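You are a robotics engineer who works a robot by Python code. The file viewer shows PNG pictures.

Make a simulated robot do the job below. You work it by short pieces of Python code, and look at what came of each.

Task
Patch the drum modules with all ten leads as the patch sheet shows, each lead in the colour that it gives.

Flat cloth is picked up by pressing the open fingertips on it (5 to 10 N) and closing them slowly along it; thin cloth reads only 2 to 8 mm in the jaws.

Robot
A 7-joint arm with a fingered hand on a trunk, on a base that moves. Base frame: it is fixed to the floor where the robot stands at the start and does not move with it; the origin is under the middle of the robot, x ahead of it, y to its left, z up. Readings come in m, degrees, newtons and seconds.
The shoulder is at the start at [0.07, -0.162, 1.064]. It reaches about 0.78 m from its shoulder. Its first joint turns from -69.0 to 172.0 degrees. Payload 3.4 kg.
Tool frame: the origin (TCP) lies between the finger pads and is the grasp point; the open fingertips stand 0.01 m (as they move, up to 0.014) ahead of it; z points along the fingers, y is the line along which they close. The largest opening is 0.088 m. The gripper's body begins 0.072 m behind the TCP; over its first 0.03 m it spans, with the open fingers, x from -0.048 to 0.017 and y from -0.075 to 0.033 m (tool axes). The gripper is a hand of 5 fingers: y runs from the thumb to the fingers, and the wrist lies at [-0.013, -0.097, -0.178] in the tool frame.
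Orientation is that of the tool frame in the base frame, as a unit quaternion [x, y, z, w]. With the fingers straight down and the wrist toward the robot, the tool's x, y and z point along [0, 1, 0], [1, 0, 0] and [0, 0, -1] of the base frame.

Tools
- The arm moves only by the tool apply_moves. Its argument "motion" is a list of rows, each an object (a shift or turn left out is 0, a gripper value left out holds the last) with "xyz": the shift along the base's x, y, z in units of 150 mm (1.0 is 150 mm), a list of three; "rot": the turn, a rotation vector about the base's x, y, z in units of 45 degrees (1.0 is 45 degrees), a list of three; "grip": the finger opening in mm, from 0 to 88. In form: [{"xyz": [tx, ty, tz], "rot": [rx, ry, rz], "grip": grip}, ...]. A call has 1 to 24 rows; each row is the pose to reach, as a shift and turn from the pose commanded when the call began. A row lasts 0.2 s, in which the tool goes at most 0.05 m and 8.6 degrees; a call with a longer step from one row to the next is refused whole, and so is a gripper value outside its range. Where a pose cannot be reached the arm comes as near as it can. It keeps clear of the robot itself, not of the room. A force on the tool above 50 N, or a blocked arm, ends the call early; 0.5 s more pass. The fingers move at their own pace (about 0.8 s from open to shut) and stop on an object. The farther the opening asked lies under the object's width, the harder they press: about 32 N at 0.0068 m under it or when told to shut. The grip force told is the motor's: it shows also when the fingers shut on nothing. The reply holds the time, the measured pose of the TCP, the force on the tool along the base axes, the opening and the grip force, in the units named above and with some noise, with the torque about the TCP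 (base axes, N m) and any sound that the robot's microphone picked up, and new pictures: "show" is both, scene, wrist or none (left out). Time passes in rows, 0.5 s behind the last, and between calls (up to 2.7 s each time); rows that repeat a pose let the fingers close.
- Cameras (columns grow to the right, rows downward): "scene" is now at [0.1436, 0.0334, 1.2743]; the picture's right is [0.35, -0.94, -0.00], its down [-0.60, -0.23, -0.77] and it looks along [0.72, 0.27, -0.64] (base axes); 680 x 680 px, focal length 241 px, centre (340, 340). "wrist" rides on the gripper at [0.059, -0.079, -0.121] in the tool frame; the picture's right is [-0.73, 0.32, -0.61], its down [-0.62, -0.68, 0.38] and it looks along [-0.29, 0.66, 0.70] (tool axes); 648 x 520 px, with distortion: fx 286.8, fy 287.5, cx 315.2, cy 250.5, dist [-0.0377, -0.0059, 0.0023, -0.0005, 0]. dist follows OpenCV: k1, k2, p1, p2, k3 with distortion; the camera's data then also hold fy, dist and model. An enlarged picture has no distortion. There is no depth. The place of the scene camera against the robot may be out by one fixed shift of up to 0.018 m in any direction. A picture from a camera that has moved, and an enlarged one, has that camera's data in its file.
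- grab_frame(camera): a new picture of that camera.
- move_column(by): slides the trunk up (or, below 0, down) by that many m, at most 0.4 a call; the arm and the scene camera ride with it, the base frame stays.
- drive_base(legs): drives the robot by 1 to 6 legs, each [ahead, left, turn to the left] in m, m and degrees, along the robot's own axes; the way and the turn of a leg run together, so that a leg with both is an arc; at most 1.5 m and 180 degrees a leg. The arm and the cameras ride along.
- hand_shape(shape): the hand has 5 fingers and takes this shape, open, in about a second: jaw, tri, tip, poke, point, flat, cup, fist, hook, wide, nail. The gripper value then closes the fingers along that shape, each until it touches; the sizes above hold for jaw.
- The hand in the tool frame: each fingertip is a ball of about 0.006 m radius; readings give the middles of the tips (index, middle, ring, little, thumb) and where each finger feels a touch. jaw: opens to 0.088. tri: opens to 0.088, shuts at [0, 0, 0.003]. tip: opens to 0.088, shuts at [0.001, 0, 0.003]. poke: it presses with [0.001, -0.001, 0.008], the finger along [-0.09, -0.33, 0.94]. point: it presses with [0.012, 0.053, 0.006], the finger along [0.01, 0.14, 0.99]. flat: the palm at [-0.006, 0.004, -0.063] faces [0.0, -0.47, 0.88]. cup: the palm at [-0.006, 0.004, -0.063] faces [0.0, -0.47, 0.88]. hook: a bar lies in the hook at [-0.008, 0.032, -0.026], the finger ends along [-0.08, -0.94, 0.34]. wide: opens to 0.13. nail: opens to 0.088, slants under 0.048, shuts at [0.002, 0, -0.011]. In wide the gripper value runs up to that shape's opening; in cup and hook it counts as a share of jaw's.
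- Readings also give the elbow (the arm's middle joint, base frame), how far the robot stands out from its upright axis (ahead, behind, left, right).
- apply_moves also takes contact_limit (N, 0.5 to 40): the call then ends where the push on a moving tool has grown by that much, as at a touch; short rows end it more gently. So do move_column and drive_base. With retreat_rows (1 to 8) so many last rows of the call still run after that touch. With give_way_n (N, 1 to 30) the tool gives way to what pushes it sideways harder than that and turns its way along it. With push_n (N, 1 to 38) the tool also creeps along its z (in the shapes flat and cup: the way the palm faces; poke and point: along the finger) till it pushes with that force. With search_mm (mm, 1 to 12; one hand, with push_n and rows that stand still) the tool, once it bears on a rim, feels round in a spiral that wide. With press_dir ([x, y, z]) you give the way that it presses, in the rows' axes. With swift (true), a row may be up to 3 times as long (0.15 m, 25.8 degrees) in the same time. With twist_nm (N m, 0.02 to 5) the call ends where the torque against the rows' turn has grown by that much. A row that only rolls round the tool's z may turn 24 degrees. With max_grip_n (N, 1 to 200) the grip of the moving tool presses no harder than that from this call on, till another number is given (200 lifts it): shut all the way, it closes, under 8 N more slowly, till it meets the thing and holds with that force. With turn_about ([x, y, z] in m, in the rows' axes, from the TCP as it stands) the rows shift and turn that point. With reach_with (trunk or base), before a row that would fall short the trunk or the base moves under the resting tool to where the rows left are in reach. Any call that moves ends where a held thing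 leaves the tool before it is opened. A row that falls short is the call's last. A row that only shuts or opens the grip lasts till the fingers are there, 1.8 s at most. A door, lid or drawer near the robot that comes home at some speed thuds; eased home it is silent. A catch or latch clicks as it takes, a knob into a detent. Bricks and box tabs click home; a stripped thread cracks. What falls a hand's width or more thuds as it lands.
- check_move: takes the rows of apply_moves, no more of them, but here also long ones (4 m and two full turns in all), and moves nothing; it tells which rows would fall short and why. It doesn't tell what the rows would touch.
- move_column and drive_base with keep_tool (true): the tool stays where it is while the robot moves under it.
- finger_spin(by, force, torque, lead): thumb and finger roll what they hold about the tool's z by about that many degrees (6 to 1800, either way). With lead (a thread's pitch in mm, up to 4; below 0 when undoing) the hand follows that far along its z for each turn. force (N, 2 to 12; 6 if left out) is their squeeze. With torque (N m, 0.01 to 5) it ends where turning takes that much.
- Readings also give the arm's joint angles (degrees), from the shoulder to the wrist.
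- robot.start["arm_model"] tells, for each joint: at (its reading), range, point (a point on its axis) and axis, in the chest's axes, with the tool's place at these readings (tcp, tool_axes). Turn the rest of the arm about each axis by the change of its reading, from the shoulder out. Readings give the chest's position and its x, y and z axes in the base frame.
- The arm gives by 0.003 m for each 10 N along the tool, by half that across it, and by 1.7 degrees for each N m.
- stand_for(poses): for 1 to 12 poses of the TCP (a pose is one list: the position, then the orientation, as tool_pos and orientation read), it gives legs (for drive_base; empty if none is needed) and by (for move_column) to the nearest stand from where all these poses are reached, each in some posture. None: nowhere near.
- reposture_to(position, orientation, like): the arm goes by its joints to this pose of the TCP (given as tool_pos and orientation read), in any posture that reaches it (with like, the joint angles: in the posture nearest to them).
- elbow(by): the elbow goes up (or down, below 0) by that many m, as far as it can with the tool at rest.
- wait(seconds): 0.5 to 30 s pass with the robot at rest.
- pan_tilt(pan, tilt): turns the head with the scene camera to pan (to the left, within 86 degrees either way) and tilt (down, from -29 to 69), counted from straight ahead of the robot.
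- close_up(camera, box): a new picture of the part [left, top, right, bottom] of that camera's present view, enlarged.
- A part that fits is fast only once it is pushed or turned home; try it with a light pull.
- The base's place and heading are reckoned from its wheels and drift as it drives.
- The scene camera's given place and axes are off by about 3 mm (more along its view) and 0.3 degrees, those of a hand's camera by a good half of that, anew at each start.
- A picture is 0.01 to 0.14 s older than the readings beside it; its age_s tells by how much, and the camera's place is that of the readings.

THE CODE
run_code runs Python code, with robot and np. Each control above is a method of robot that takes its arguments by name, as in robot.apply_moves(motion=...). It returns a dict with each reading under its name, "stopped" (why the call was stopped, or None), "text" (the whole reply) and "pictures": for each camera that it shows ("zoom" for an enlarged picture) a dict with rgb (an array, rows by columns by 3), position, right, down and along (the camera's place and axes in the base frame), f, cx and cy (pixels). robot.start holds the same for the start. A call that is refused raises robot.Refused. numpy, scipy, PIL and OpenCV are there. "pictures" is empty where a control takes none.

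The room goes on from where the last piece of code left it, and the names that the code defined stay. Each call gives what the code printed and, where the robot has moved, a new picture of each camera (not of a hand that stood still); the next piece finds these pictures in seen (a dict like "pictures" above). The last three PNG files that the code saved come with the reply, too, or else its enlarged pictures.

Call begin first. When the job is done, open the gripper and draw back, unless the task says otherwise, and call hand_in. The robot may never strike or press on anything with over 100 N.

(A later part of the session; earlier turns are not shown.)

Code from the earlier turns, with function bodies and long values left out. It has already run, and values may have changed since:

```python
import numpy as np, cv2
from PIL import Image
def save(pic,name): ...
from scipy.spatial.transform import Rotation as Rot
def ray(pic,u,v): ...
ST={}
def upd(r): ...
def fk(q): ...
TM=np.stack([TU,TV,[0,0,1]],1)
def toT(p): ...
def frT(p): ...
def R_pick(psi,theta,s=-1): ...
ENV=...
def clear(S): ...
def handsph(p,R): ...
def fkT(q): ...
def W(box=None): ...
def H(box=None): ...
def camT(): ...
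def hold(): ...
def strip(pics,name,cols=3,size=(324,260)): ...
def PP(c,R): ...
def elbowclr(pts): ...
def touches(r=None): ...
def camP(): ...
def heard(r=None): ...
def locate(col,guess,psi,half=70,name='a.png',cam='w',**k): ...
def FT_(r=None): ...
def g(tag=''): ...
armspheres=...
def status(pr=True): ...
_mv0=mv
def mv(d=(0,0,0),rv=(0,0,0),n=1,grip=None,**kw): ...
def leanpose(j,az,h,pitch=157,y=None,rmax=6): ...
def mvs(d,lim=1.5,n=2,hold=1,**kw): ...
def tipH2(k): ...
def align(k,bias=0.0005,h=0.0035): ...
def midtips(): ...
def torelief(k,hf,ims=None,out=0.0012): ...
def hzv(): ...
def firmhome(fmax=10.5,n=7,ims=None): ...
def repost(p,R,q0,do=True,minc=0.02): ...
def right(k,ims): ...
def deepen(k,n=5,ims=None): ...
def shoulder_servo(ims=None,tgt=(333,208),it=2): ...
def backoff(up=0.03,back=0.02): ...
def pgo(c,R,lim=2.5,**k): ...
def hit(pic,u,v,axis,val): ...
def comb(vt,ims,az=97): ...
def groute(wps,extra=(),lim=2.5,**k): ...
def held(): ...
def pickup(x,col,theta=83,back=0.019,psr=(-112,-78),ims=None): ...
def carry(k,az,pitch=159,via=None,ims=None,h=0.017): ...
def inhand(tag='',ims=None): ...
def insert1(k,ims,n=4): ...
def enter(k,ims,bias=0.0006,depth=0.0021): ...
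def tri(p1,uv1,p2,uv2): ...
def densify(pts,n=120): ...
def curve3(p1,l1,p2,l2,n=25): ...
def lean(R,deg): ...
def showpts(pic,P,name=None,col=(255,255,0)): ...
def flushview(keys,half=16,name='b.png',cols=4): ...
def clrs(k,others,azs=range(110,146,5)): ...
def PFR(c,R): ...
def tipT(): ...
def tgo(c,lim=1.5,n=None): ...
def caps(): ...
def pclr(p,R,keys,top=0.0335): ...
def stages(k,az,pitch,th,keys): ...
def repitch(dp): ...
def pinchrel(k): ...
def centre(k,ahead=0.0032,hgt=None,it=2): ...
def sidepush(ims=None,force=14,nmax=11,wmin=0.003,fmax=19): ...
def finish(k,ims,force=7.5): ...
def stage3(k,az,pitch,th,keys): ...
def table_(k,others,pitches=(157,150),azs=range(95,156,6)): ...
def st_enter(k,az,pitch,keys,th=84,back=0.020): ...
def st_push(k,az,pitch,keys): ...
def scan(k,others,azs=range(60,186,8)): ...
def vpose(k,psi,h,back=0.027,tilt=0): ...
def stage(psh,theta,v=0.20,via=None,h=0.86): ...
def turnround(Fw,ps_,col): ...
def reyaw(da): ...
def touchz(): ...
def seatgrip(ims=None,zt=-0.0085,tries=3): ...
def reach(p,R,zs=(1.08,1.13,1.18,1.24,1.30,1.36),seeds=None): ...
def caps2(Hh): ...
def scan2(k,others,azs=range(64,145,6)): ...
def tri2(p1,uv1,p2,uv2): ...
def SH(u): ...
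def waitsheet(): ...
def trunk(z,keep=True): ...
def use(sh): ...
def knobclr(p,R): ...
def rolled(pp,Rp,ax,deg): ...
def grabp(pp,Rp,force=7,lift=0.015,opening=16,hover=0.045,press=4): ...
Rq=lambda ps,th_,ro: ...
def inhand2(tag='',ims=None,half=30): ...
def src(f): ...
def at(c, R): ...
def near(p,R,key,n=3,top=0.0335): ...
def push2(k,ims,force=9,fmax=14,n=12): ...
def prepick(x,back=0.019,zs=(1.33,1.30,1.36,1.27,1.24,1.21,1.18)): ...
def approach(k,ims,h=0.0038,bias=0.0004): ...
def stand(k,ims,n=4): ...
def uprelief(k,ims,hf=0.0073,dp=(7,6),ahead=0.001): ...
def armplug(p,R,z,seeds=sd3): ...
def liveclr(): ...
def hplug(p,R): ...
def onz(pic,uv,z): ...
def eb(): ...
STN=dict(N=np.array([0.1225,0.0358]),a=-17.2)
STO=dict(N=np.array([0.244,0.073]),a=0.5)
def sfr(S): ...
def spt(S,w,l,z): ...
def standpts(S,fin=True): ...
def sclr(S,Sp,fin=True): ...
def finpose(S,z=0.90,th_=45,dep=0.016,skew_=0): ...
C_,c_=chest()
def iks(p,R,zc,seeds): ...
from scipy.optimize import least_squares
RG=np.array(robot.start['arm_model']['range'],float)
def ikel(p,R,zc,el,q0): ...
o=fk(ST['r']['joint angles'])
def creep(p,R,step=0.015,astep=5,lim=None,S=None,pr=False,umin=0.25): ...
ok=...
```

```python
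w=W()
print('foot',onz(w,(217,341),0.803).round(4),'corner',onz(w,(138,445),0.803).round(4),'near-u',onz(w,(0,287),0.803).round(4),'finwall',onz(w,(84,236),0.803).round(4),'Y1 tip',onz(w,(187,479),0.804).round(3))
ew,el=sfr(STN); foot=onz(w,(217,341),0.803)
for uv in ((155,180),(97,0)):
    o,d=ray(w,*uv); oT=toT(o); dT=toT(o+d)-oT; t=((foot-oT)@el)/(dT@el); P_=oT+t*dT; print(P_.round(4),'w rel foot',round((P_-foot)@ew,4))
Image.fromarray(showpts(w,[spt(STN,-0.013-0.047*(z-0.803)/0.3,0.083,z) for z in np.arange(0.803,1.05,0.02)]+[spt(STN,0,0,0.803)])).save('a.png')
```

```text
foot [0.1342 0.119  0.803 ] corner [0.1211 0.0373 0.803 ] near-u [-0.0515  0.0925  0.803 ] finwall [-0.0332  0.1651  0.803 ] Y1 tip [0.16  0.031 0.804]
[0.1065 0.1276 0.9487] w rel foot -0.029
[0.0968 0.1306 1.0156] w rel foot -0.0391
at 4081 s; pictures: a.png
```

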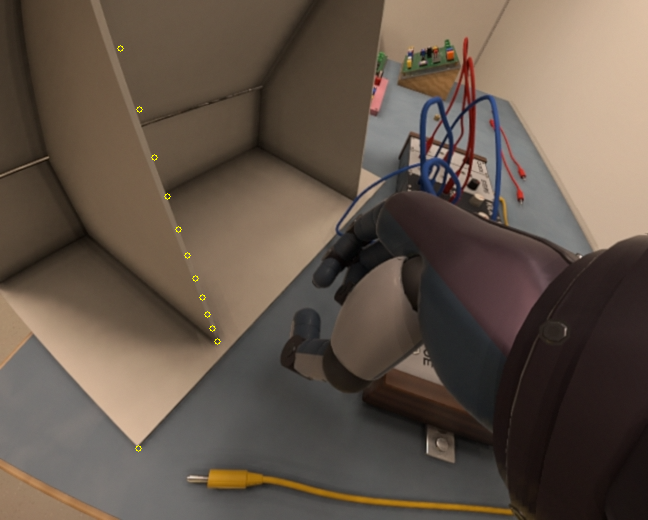

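```python
mv(grip=28,n=2,max_grip_n=5); Rs=R_pick(174,62,1); cp=spt(STN,-0.048,0.082,0.90)
ok=creep(*PP(cp+ew*0.04,Rs),lim=2); print(camP(),cp+ew*0.04); ims=[W()]
if ok: ok=creep(*PP(cp,Rs),step=0.01,lim=1.5); print(ok,camP(),cp,FT_().round(1),touches()); ims.append(W([220,220,420,380]))
strip(ims,'a.png',cols=2,size=(648,520))
```

```text
creep stop 1 5
elbow [ 0.429 -0.172  1.142] [-36.   1.   6. 112. -13. -34.  66.] 1.409 stopped in row 1: the arm was blocked (arm near the robot's body); the commanded pose is now the measured one []
[0.1831 0.1165 0.9151] [0.1391 0.1165 0.9   ]
at 4084 s; pictures: scene, wrist, a.png
```

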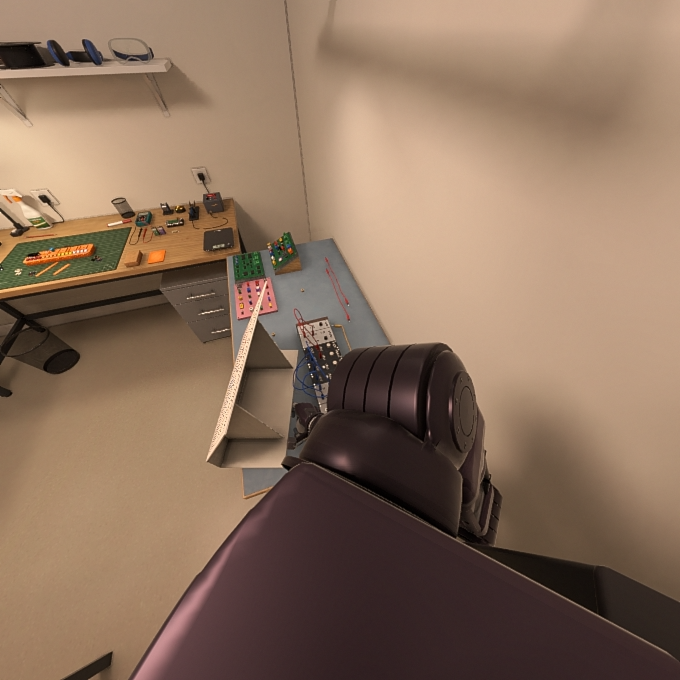

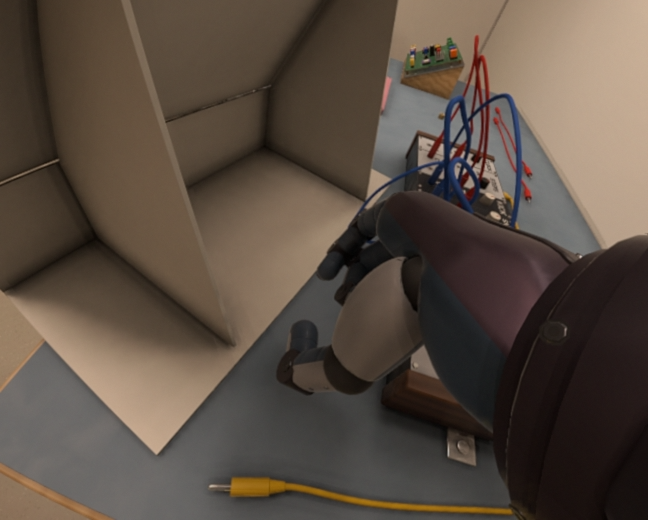

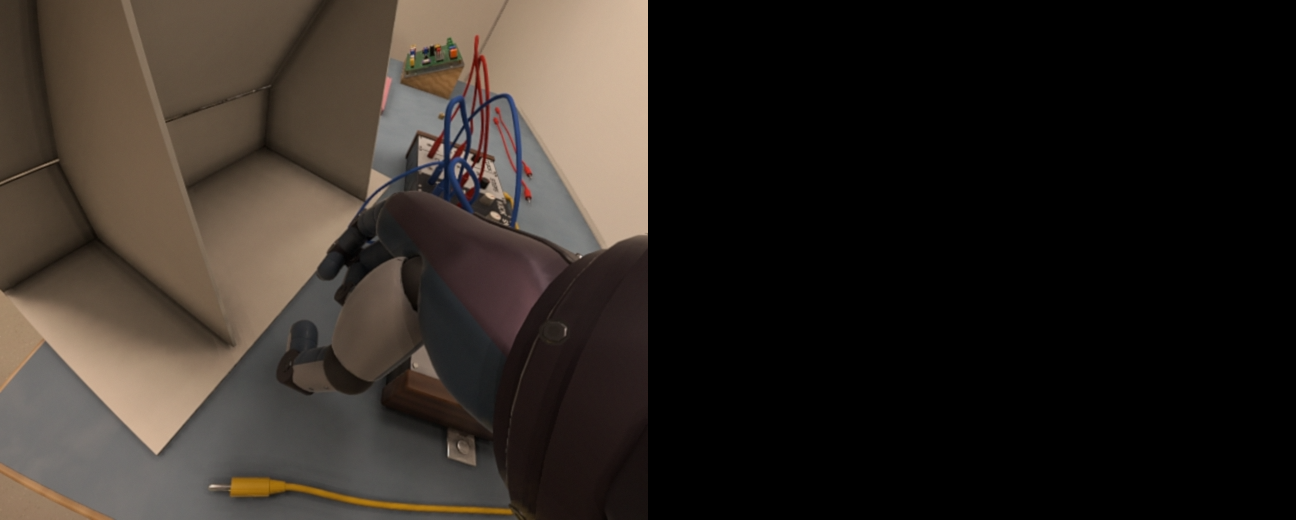

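```python
upd(robot.elbow(by=0.02)); eb(); upd(robot.elbow(by=0.02)); eb()
ok=creep(*PP(cp+ew*0.04,Rs),lim=2,pr=True); print(camP(),cp+ew*0.04); ims=[W()]
if ok: ok=creep(*PP(cp,Rs),step=0.01,lim=1.5,pr=True); print(ok,camP(),cp,FT_().round(1),touches()); ims.append(W([220,220,420,380]))
strip(ims,'a.png',cols=2,size=(648,520))
```

```text
elbow [ 0.493 -0.072  1.159] [-34.  25. -15. 112. -31. -44. 107.] 1.409 None []
elbow [ 0.498 -0.004  1.176] [-27.  38. -30. 112. -35. -54. 126.] 1.409 None []
[ 0.491 -0.009  1.168] [-26.  36. -31. 111. -34. -54. 125.] [ 0.4  0.6 -0.5]
[ 0.482 -0.003  1.158] [-23.  35. -32. 110. -34. -56. 124.] [-0.7 -0.1 -0.1]
[ 0.471 -0.011  1.151] [-22.  33. -33. 109. -34. -57. 123.] [-0.1 -0.1 -0.2]
[ 0.458 -0.015  1.144] [-20.  31. -33. 107. -34. -57. 123.] [-0.5 -0.2  0.1]
elbow [ 0.458 -0.015  1.144] [-20.  31. -33. 107. -34. -57. 123.] 1.409 None []
[0.1387 0.1154 0.9003] [0.1391 0.1165 0.9   ]
[ 0.451 -0.011  1.142] [-18.  30. -33. 106. -33. -58. 121.] [1.  0.1 0. ]
[ 0.444 -0.011  1.133] [-17.  29. -34. 105. -33. -58. 120.] [-0.5  0.4 -1.2]
[ 0.434 -0.011  1.133] [-15.  28. -34. 104. -32. -58. 119.] [-0.1  0.7 -0.7]
[ 0.427 -0.002  1.127] [-13.  28. -35. 103. -31. -59. 119.] [1.  0.7 0.6]
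elbow [ 0.427 -0.002  1.127] [-13.  28. -35. 103. -31. -59. 119.] 1.408 None []
True [0.103  0.1284 0.9015] [0.1009 0.1283 0.9   ] [1.  0.7 0.6] touch: [-, [-0.0036, -0.0016, -0.0235], -, -, -]
at 4093 s; pictures: scene, wrist, a.png
```

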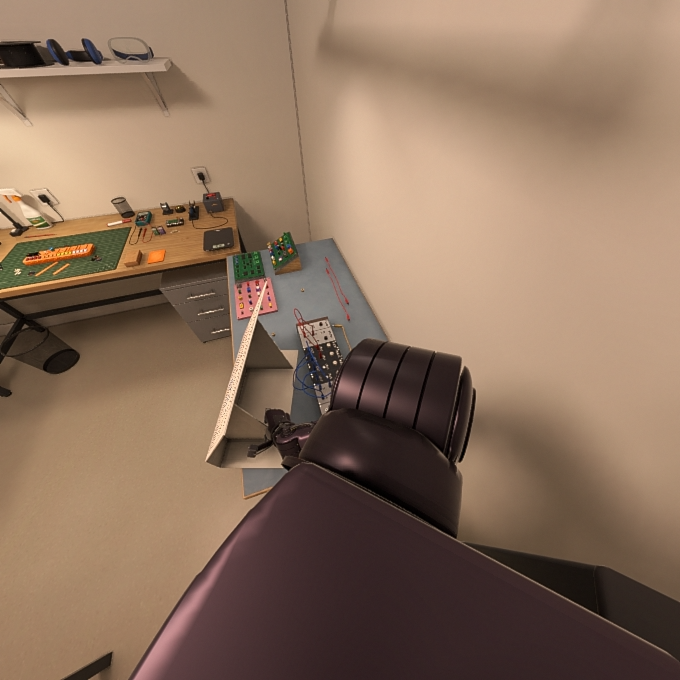

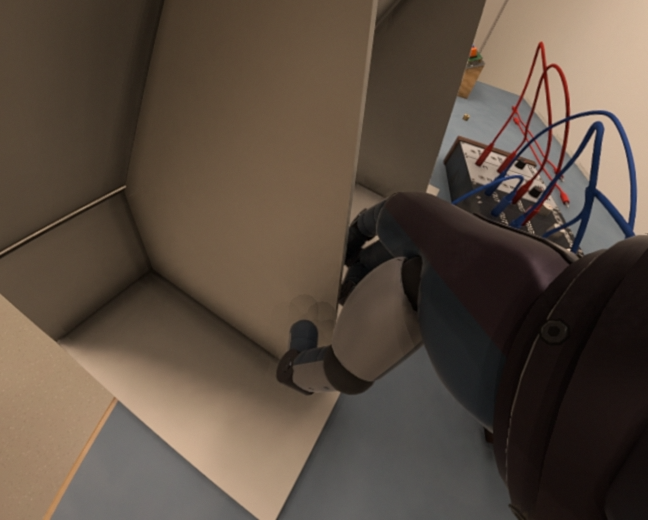

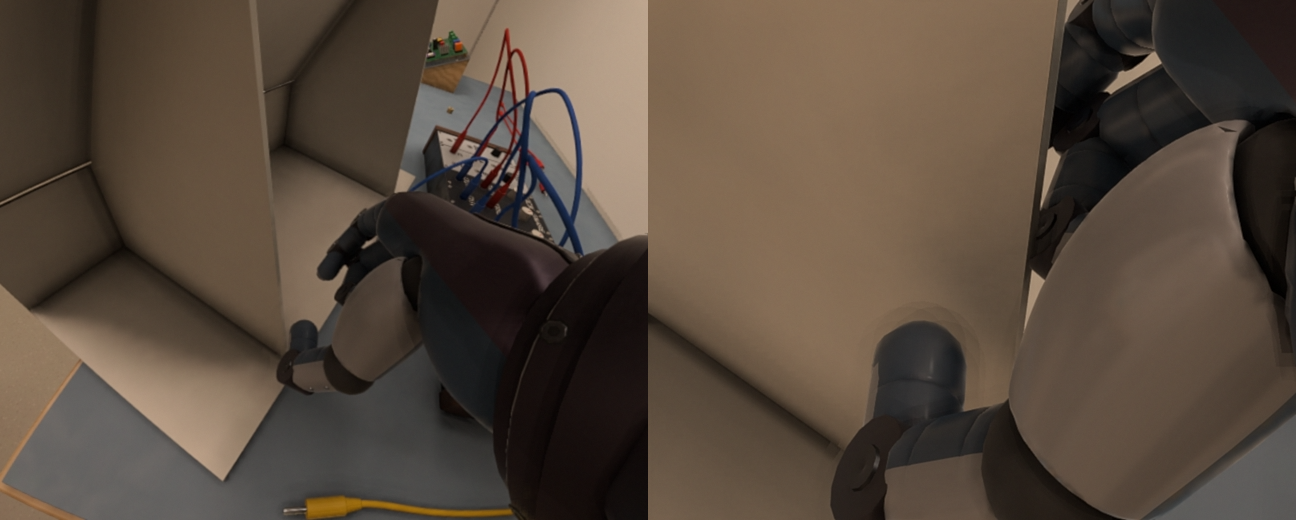

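```python
r=mv(grip=0,n=8,max_grip_n=14); g('fin'); print(FT_().round(1))
c0=camP(); lw=(c0-spt(STN,0,0,0)); loc=(lw@ew,lw@el); print(loc)
def Smid(t):
    piv=np.array([0.0624,0.45]); a=np.radians(17.7*t); Rm=np.array([[np.cos(a),-np.sin(a)],[np.sin(a),np.cos(a)]]); N1=piv+Rm@(STN['N']-piv)
    a1=np.radians(17.7); N2=piv+np.array([[np.cos(a1),-np.sin(a1)],[np.sin(a1),np.cos(a1)]])@(STN['N']-piv)
    return dict(N=N1+(STO['N']-N2)*t,a=STN['a']+17.7*t)
ims=[]
for t in (0.2,0.45):
    ok=creep(*PP(spt(Smid(t),*loc,c0[2]),R_pick(174+8*t,62,1)),step=0.008,lim=6); print(t,ok,FT_().round(1),ST['r']['grip_width'],heard())
    hh=H([190,270,330,490]); ims.append(showpts(hh,[spt(S,w_,l_,0.803) for S in (STO,Smid(t)) for w_,l_ in ((0,0),(0,0.417),(-0.186,0))]+[spt(STO,-0.039,l_,1.151) for l_ in (0,0.417)]))
    if not ok: break
strip(ims,'a.png',cols=2,size=(680,680))
```

```text
fin w 0.0 N 14.2 Fz 0.3 tips [  2.6   4.  -10. ] [  2.3  -8.8 -12.3] t [ 6.5  0.  -4.9] [-0.2 -4.4 -9.7]
[1.  0.8 0.3]
(np.float64(-0.04759421780822377), np.float64(0.08282085224641711))
elbow [0.444 0.    1.142] [-16.  31. -34. 104. -31. -56. 120.] 1.407 None []
0.2 True [-0.1 -0.3  1.5] 0.0 []
elbow [0.466 0.009 1.151] [-19.  35. -32. 106. -31. -52. 122.] 1.407 None []
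0.45 True [-1.3 -0.2  2.7] 0.0 []
at 4102 s; pictures: scene, wrist, a.png
```

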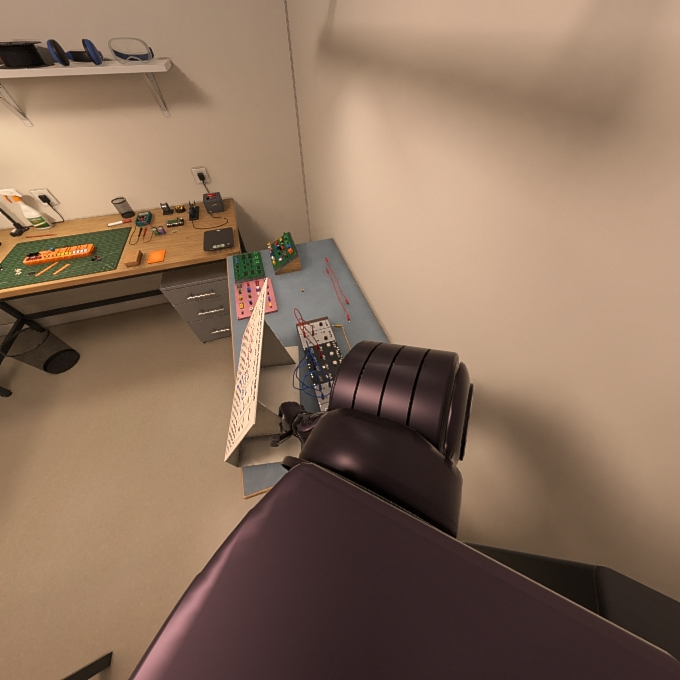

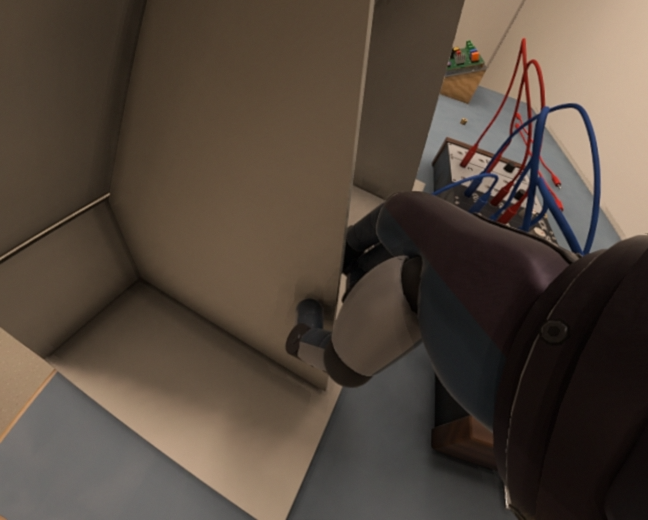

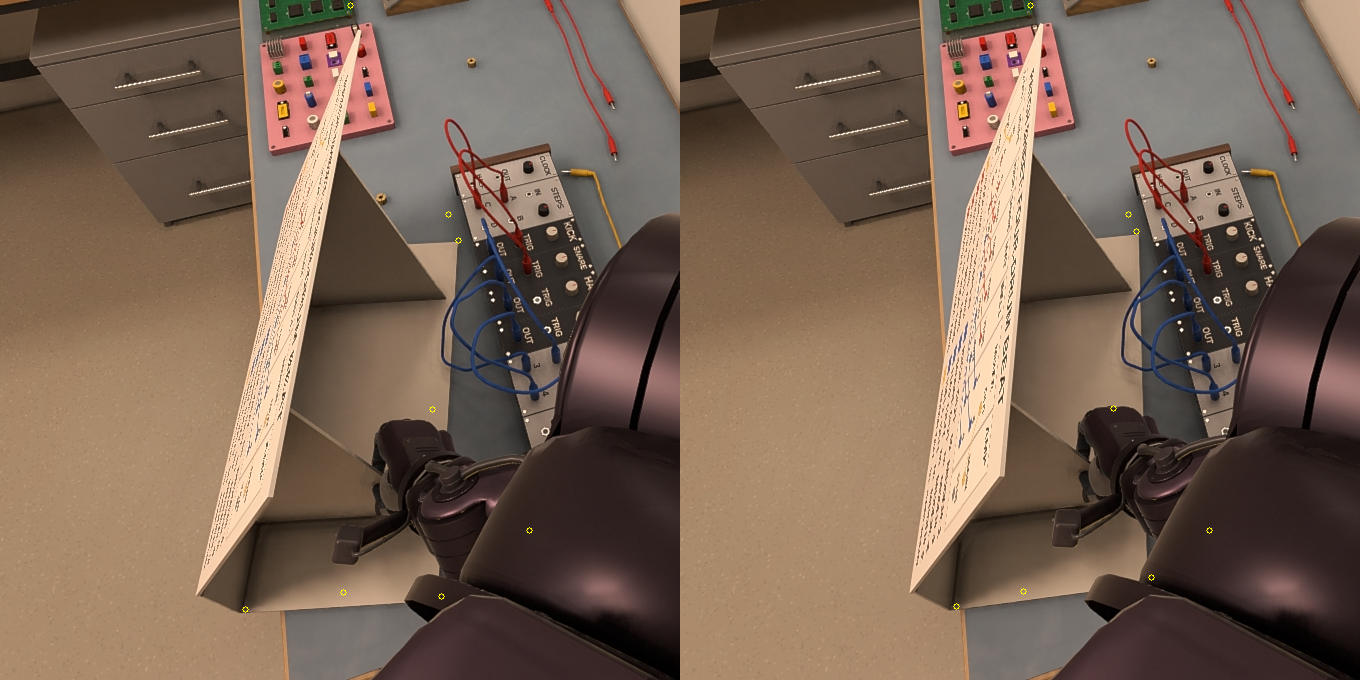

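```python
ims=[]
for t in (0.72,1.0):
    ok=creep(*PP(spt(Smid(t),*loc,c0[2]+0.001),R_pick(174+10*t,62,1)),step=0.008,lim=6); print(t,ok,FT_().round(1),ST['r']['grip_width'],heard(),liveclr())
    hh=H([190,270,330,490]); ims.append(showpts(hh,[spt(STO,w_,l_,0.803) for w_,l_ in ((0,0),(0,0.417),(-0.186,0))]+[spt(STO,-0.039,l_,1.151) for l_ in (0,0.417)]))
    if not ok: break
strip(ims,'a.png',cols=2,size=(680,680))
```

```text
elbow [0.484 0.024 1.173] [-21.  41. -32. 106. -29. -48. 124.] 1.407 None []
0.72 True [-1.8 -0.2  3.8] 0.0 [] ('4', 0.066, array([0.484, 0.024, 1.173]))
elbow [0.504 0.03  1.193] [-25.  45. -30. 105. -31. -41. 127.] 1.407 None []
1.0 True [-1.9 -0.   2.7] 0.0 [] ('4', 0.046, array([0.504, 0.03 , 1.193]))
at 4108 s; pictures: scene, wrist, a.png
```

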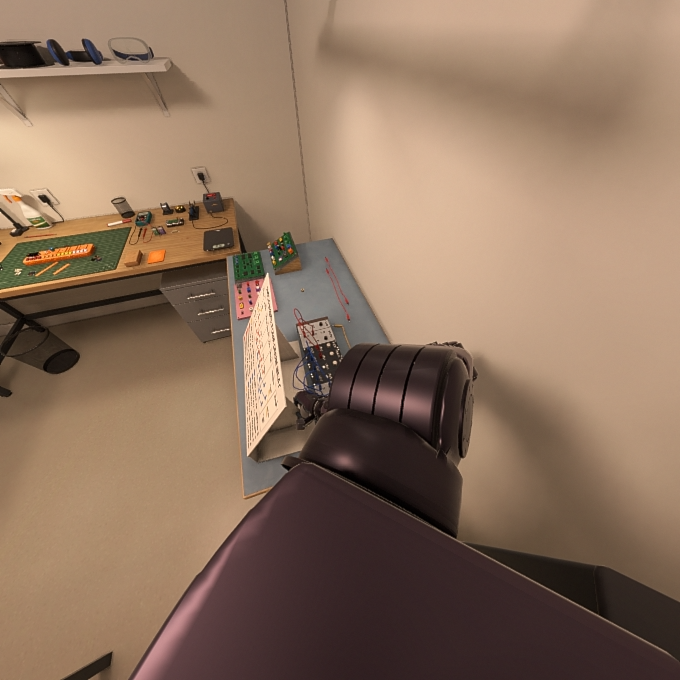

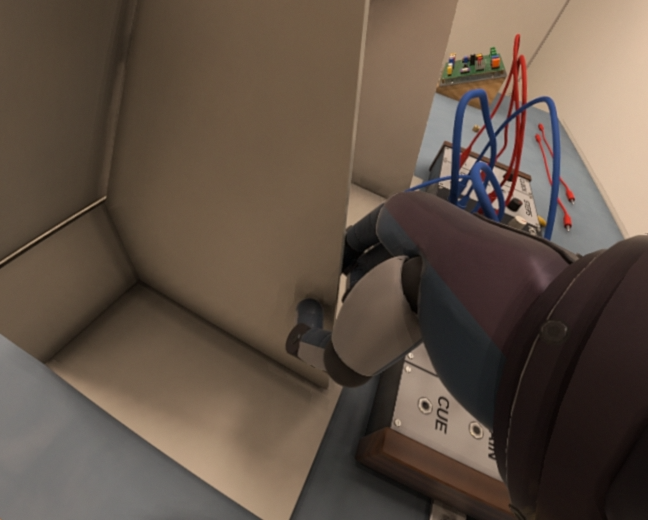

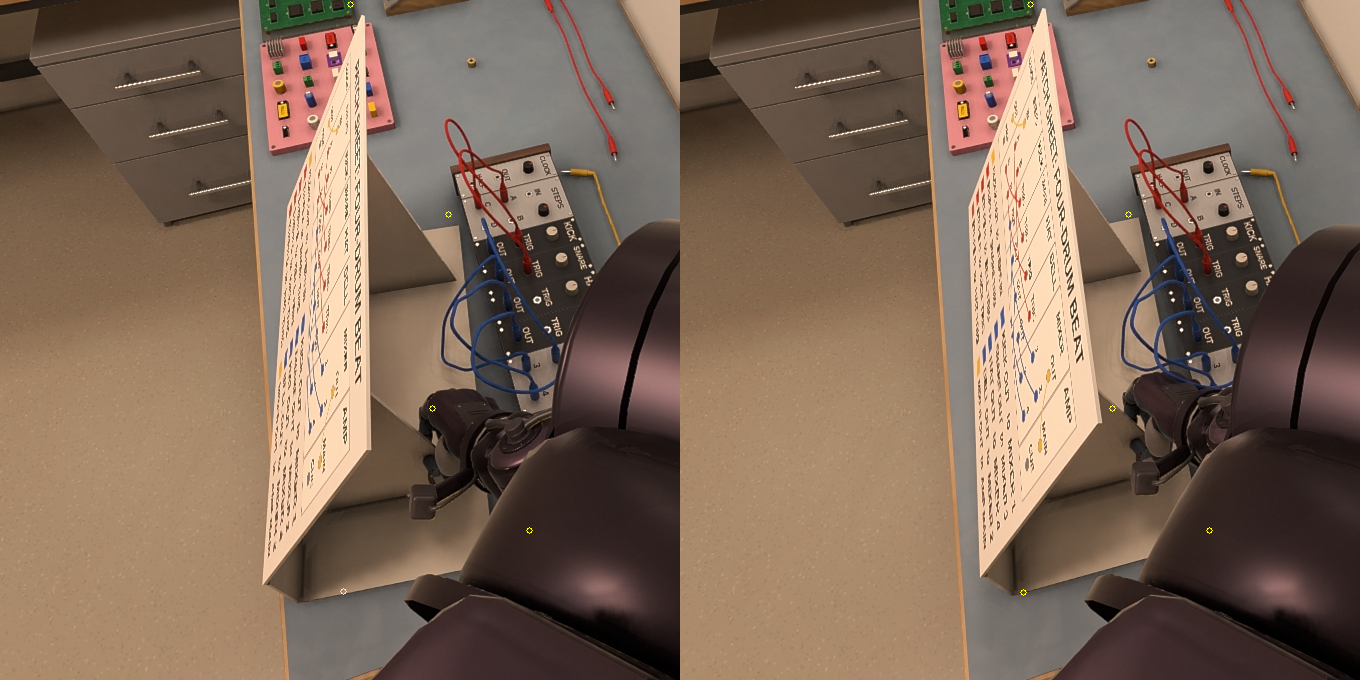

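```python
ims=[]; ok=creep(*PP(camP()+[0.004,0.002,0.0003],R_pick(174+14,62,1)),step=0.008,astep=2,lim=6); print(FT_().round(1))
r=mv(grip=26,n=4,max_grip_n=5); print(FT_().round(1))
ok=creep(*PP(camP()+[0.034,-0.002,0.012],R_pick(184,64,1)),step=0.01,lim=2); print(ok,FT_().round(1),liveclr())
hh=H([190,270,330,490]); Image.fromarray(showpts(hh,[spt(STO,w_,l_,0.803) for w_,l_ in ((0,0),(0,0.417),(-0.186,0))]+[spt(STO,-0.039,l_,1.151) for l_ in (0,0.417)])).save('a.png'); w=W()
```

```text
elbow [0.506 0.04  1.195] [-26.  47. -30. 105. -31. -37. 127.] 1.407 None []
[-1.8 -1.4  3.6]
[0.  0.  0.1]
elbow [0.526 0.033 1.219] [-33.  50. -26. 109. -32. -41. 129.] 1.407 None []
True [-0.7  0.2 -0.2] ('4', 0.034, array([0.526, 0.033, 1.219]))
at 4115 s; pictures: scene, wrist, a.png
```

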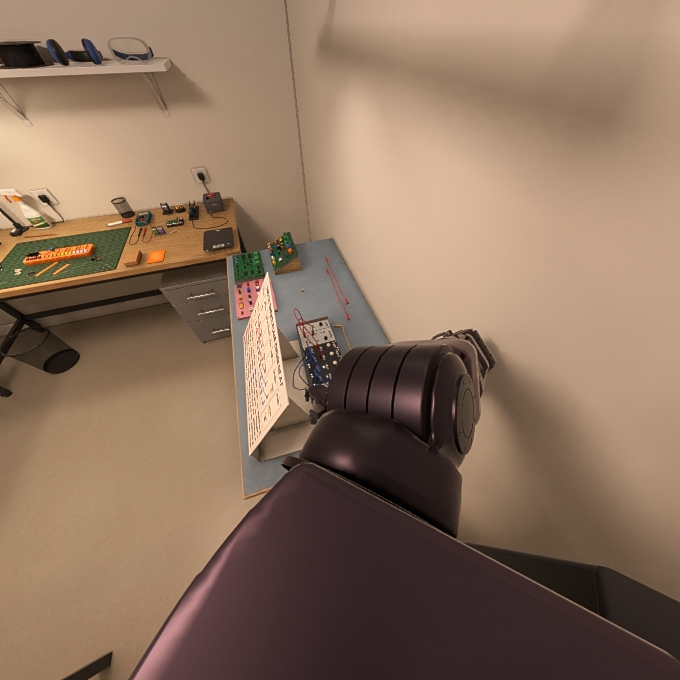

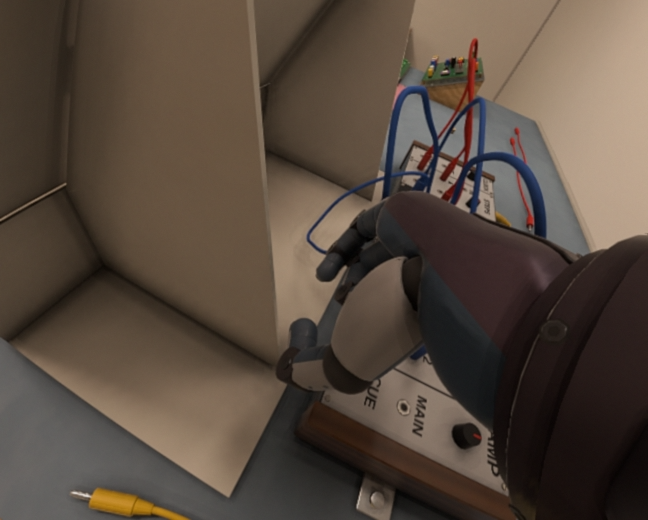

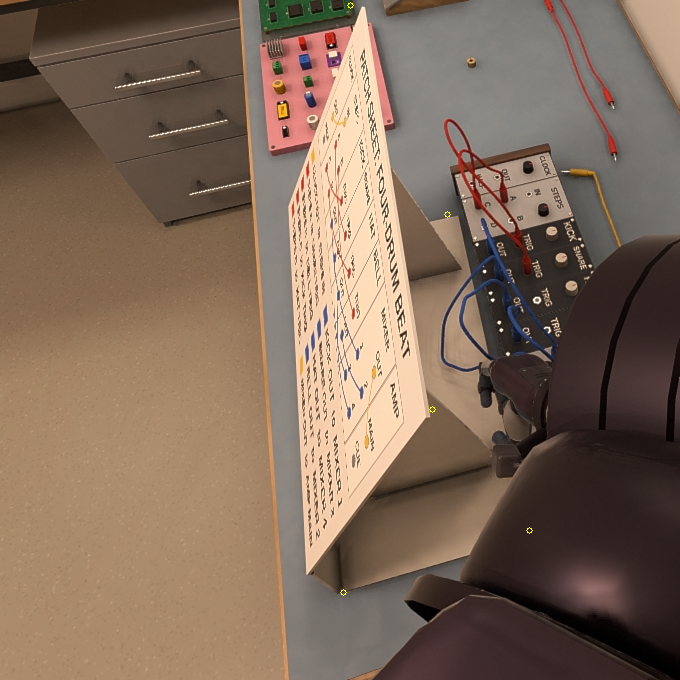

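```python
def SH(u=0.216): ENV['sheet']=([0.05,0.07,0.8],[max(u,0.2),0.5,1.16])
SH(0.216)
upd(robot.elbow(by=-0.045)); eb()
ok=creep(*PP([0.262,0.125,0.93],R_pick(182,68,1)),lim=2.5); print(ok,FT_().round(1),liveclr())
upd(robot.elbow(by=-0.03)); eb()
ok=creep(*PP([0.33,0.13,0.93],R_pick(180,76,1)),lim=2.5); print(ok,FT_().round(1),liveclr()); mv(grip=16,n=2)
```

```text
elbow [ 0.517 -0.072  1.176] [-39.  28.  -1. 109. -12. -31.  86.] 1.407 None []
creep stop 2 3
elbow [ 0.534 -0.102  1.196] [-47.  25.   2. 118. -15. -36.  85.] 1.408 None []
False [-0.5  0.8 -0.6] ('4', 0.062, array([ 0.534, -0.102,  1.196]))
elbow [ 0.483 -0.171  1.169] [-44.   7.  15. 118.   5. -34.  49.] 1.409 None []
elbow [ 0.504 -0.174  1.19 ] [-50.   9.  20. 118.   5. -36.  49.] 1.409 None []
True [ 0.3 -0.5 -0.3] ('2', 0.059, array([ 0.504, -0.174,  1.19 ]))
at 4127 s; pictures: scene, wrist
```

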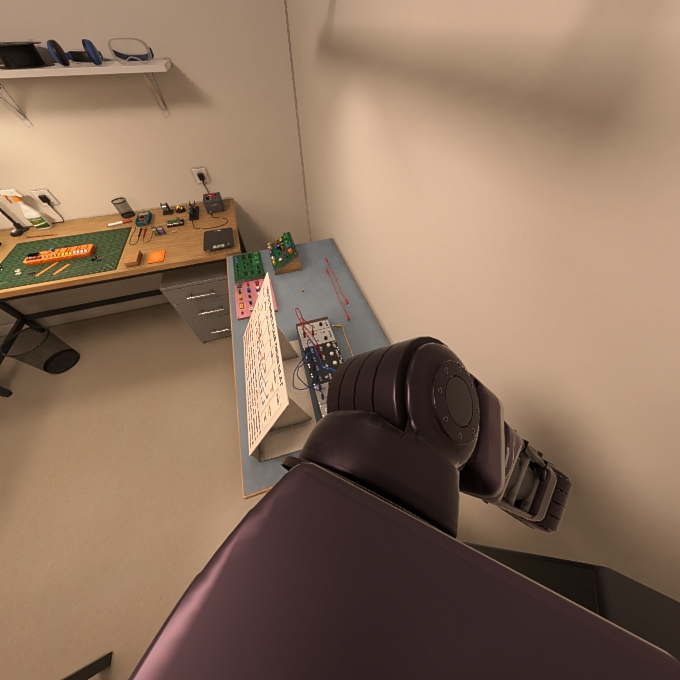

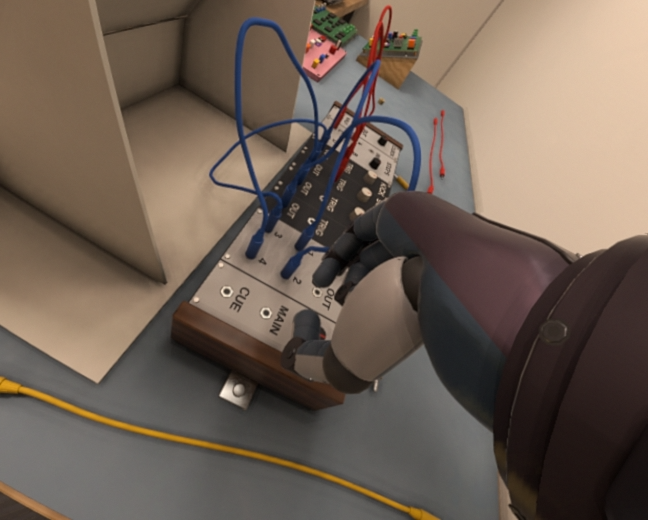

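```python
upd(robot.elbow(by=-0.02)); eb()
ok=creep(*PP([0.37,0.105,0.925],R_pick(180,84,1)),lim=2.5); print(ok,FT_().round(1)); ims=[W()]
upd(robot.elbow(by=-0.03)); eb()
ok=creep(*PP([0.445,0.13,0.91],R_pick(180,88,1)),lim=2.5); print(ok,FT_().round(1)); ims.append(W()); strip(ims,'a.png',cols=2,size=(648,520))
```

```text
elbow [ 0.494 -0.184  1.182] [-48.   6.  23. 118.   8. -37.  42.] 1.409 None []
elbow [ 0.492 -0.213  1.202] [-53.   2.  24. 119.   3. -35.  40.] 1.409 None []
True [ 0.2 -1.  -0.2]
elbow [ 0.492 -0.213  1.202] [-53.   2.  24. 119.   3. -35.  40.] 1.409 None []
creep stop 5 6
elbow [ 0.532 -0.175  1.216] [-55.  11.  29. 108.  10. -29.  40.] 1.409 None []
False [0.4 0.3 0.3]
at 4138 s; pictures: scene, wrist, a.png
```

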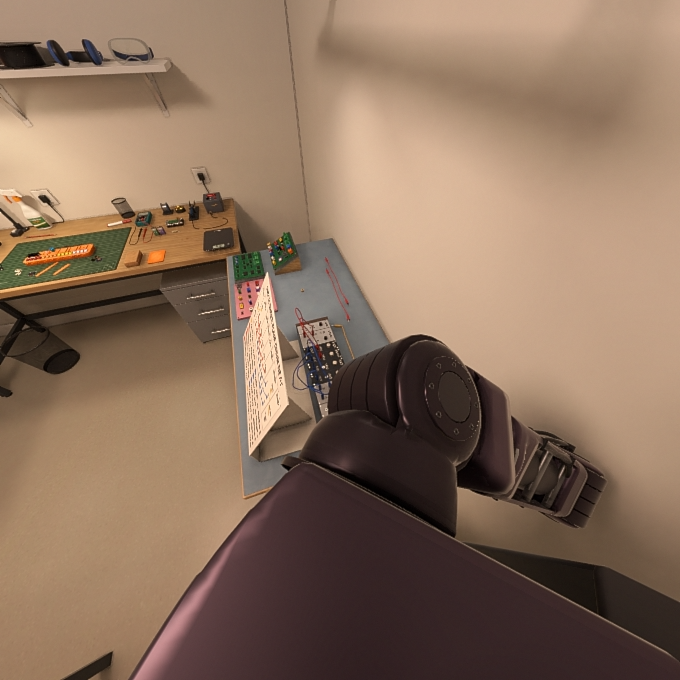

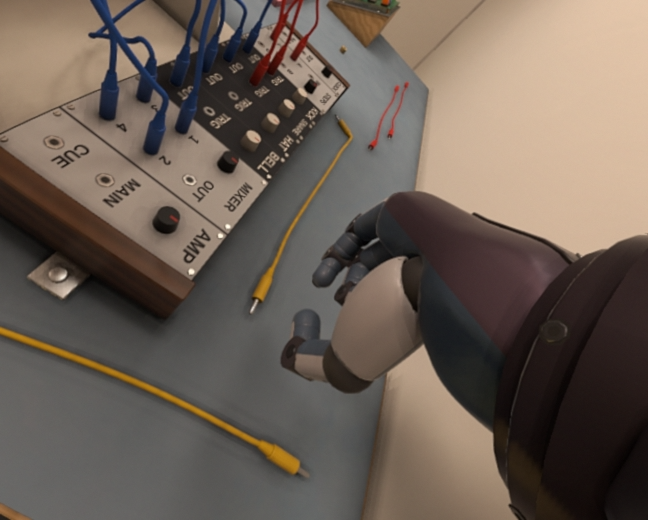

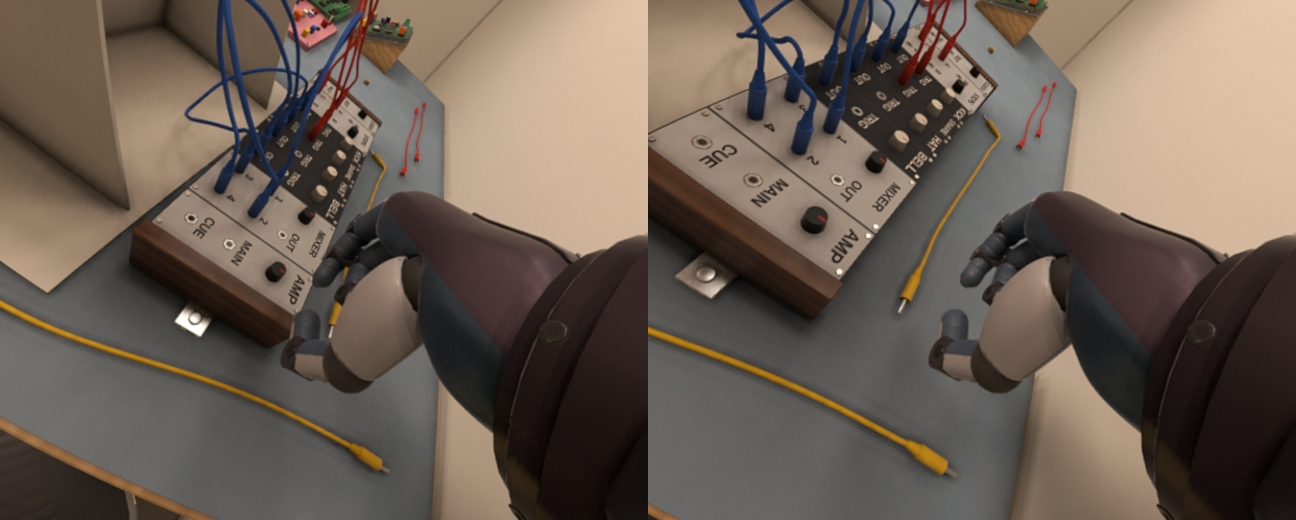

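```python
status()
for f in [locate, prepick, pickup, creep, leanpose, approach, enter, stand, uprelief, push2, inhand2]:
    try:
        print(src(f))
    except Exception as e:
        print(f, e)
```

```text
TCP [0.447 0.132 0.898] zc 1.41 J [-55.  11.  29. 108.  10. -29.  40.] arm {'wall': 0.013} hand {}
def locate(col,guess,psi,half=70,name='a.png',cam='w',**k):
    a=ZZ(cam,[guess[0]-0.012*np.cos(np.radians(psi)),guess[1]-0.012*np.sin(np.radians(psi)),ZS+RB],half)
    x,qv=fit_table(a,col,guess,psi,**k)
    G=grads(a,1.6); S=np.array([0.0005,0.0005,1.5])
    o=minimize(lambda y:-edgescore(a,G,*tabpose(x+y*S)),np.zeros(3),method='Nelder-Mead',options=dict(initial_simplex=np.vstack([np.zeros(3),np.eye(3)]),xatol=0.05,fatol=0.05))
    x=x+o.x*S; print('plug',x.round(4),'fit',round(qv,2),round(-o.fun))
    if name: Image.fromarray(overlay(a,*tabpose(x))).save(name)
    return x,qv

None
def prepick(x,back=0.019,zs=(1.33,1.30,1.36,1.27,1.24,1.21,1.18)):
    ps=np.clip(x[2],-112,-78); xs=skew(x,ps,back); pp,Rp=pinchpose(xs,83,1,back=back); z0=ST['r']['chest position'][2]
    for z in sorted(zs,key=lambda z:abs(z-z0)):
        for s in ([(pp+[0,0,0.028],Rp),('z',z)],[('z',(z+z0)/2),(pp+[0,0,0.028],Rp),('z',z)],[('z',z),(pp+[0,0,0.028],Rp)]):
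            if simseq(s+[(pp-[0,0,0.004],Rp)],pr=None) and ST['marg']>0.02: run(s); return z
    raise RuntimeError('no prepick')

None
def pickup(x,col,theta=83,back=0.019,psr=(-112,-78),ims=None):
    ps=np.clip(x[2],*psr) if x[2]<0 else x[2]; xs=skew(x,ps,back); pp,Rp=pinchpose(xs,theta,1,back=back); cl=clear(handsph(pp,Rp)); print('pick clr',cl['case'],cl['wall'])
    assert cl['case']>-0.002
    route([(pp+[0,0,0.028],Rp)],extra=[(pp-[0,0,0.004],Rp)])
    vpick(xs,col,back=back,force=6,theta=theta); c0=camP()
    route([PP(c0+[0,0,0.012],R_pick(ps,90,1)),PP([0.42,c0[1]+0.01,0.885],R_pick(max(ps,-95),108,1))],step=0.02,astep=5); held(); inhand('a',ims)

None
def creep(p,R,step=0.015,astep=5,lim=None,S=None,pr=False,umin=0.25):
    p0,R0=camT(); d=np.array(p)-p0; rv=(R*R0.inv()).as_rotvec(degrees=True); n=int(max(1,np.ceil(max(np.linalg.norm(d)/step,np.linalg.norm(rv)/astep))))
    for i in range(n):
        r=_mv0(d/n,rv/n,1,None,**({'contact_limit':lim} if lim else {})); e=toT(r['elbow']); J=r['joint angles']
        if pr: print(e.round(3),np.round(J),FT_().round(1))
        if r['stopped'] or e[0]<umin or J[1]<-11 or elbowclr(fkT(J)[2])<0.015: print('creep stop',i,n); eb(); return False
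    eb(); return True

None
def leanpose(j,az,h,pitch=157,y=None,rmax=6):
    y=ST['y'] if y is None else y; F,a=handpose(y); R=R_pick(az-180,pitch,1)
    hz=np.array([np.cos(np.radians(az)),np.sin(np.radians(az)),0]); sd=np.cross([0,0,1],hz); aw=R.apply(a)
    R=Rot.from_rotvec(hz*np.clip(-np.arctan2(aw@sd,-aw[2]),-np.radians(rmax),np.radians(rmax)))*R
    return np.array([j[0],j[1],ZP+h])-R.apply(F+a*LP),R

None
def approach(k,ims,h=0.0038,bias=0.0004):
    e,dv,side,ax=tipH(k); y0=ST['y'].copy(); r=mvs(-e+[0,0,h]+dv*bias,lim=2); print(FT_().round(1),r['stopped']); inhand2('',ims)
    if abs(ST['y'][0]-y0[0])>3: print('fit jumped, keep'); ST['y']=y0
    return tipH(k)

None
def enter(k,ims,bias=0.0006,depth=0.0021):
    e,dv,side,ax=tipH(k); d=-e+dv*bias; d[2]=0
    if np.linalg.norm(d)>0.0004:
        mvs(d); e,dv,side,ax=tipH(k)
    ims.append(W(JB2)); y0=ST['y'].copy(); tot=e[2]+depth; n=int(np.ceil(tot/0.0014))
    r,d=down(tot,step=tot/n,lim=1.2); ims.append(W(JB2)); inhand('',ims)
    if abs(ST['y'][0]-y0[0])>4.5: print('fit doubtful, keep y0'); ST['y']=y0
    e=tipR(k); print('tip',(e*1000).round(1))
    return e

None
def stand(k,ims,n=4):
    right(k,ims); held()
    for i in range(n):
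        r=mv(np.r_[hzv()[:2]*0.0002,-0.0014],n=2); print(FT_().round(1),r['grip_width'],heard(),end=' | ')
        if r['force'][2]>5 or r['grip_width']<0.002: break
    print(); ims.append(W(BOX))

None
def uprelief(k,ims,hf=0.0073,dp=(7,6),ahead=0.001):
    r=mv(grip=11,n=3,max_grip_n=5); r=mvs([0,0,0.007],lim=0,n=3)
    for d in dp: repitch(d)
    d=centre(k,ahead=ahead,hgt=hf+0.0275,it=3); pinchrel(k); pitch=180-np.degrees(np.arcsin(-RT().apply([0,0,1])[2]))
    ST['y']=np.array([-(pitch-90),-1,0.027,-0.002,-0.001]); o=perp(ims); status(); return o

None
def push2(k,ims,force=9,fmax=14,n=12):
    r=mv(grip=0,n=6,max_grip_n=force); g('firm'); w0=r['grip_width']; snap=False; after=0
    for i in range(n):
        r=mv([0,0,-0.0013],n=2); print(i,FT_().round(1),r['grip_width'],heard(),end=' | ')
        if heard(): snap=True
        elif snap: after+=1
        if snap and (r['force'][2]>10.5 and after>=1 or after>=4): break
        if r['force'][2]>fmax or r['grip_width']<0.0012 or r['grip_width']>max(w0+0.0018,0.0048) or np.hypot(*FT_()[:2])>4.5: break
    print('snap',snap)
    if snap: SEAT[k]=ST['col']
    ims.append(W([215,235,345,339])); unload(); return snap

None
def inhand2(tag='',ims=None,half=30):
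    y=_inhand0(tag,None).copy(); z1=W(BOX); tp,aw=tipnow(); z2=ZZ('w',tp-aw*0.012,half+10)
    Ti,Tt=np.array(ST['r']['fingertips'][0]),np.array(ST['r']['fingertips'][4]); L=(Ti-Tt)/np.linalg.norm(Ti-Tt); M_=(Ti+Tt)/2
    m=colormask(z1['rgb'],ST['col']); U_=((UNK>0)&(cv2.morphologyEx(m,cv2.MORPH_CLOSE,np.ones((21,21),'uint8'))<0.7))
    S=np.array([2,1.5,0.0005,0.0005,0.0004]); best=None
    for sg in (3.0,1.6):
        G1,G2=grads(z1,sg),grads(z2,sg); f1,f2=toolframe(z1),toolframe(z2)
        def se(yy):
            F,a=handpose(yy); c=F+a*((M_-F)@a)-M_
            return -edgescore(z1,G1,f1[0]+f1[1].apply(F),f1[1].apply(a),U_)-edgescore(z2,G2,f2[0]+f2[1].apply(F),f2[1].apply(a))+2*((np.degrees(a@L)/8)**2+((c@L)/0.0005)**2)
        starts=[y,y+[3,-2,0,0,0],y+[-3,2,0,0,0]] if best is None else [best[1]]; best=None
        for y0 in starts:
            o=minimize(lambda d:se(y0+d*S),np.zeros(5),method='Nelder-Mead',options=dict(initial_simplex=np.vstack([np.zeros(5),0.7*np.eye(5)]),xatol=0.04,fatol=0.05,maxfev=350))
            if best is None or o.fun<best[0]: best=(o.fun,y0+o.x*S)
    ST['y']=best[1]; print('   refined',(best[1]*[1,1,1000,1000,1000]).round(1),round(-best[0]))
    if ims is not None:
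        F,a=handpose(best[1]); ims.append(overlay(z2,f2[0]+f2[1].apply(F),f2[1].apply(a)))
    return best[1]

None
at 4138 s; pictures: none, as the robot has not moved
```

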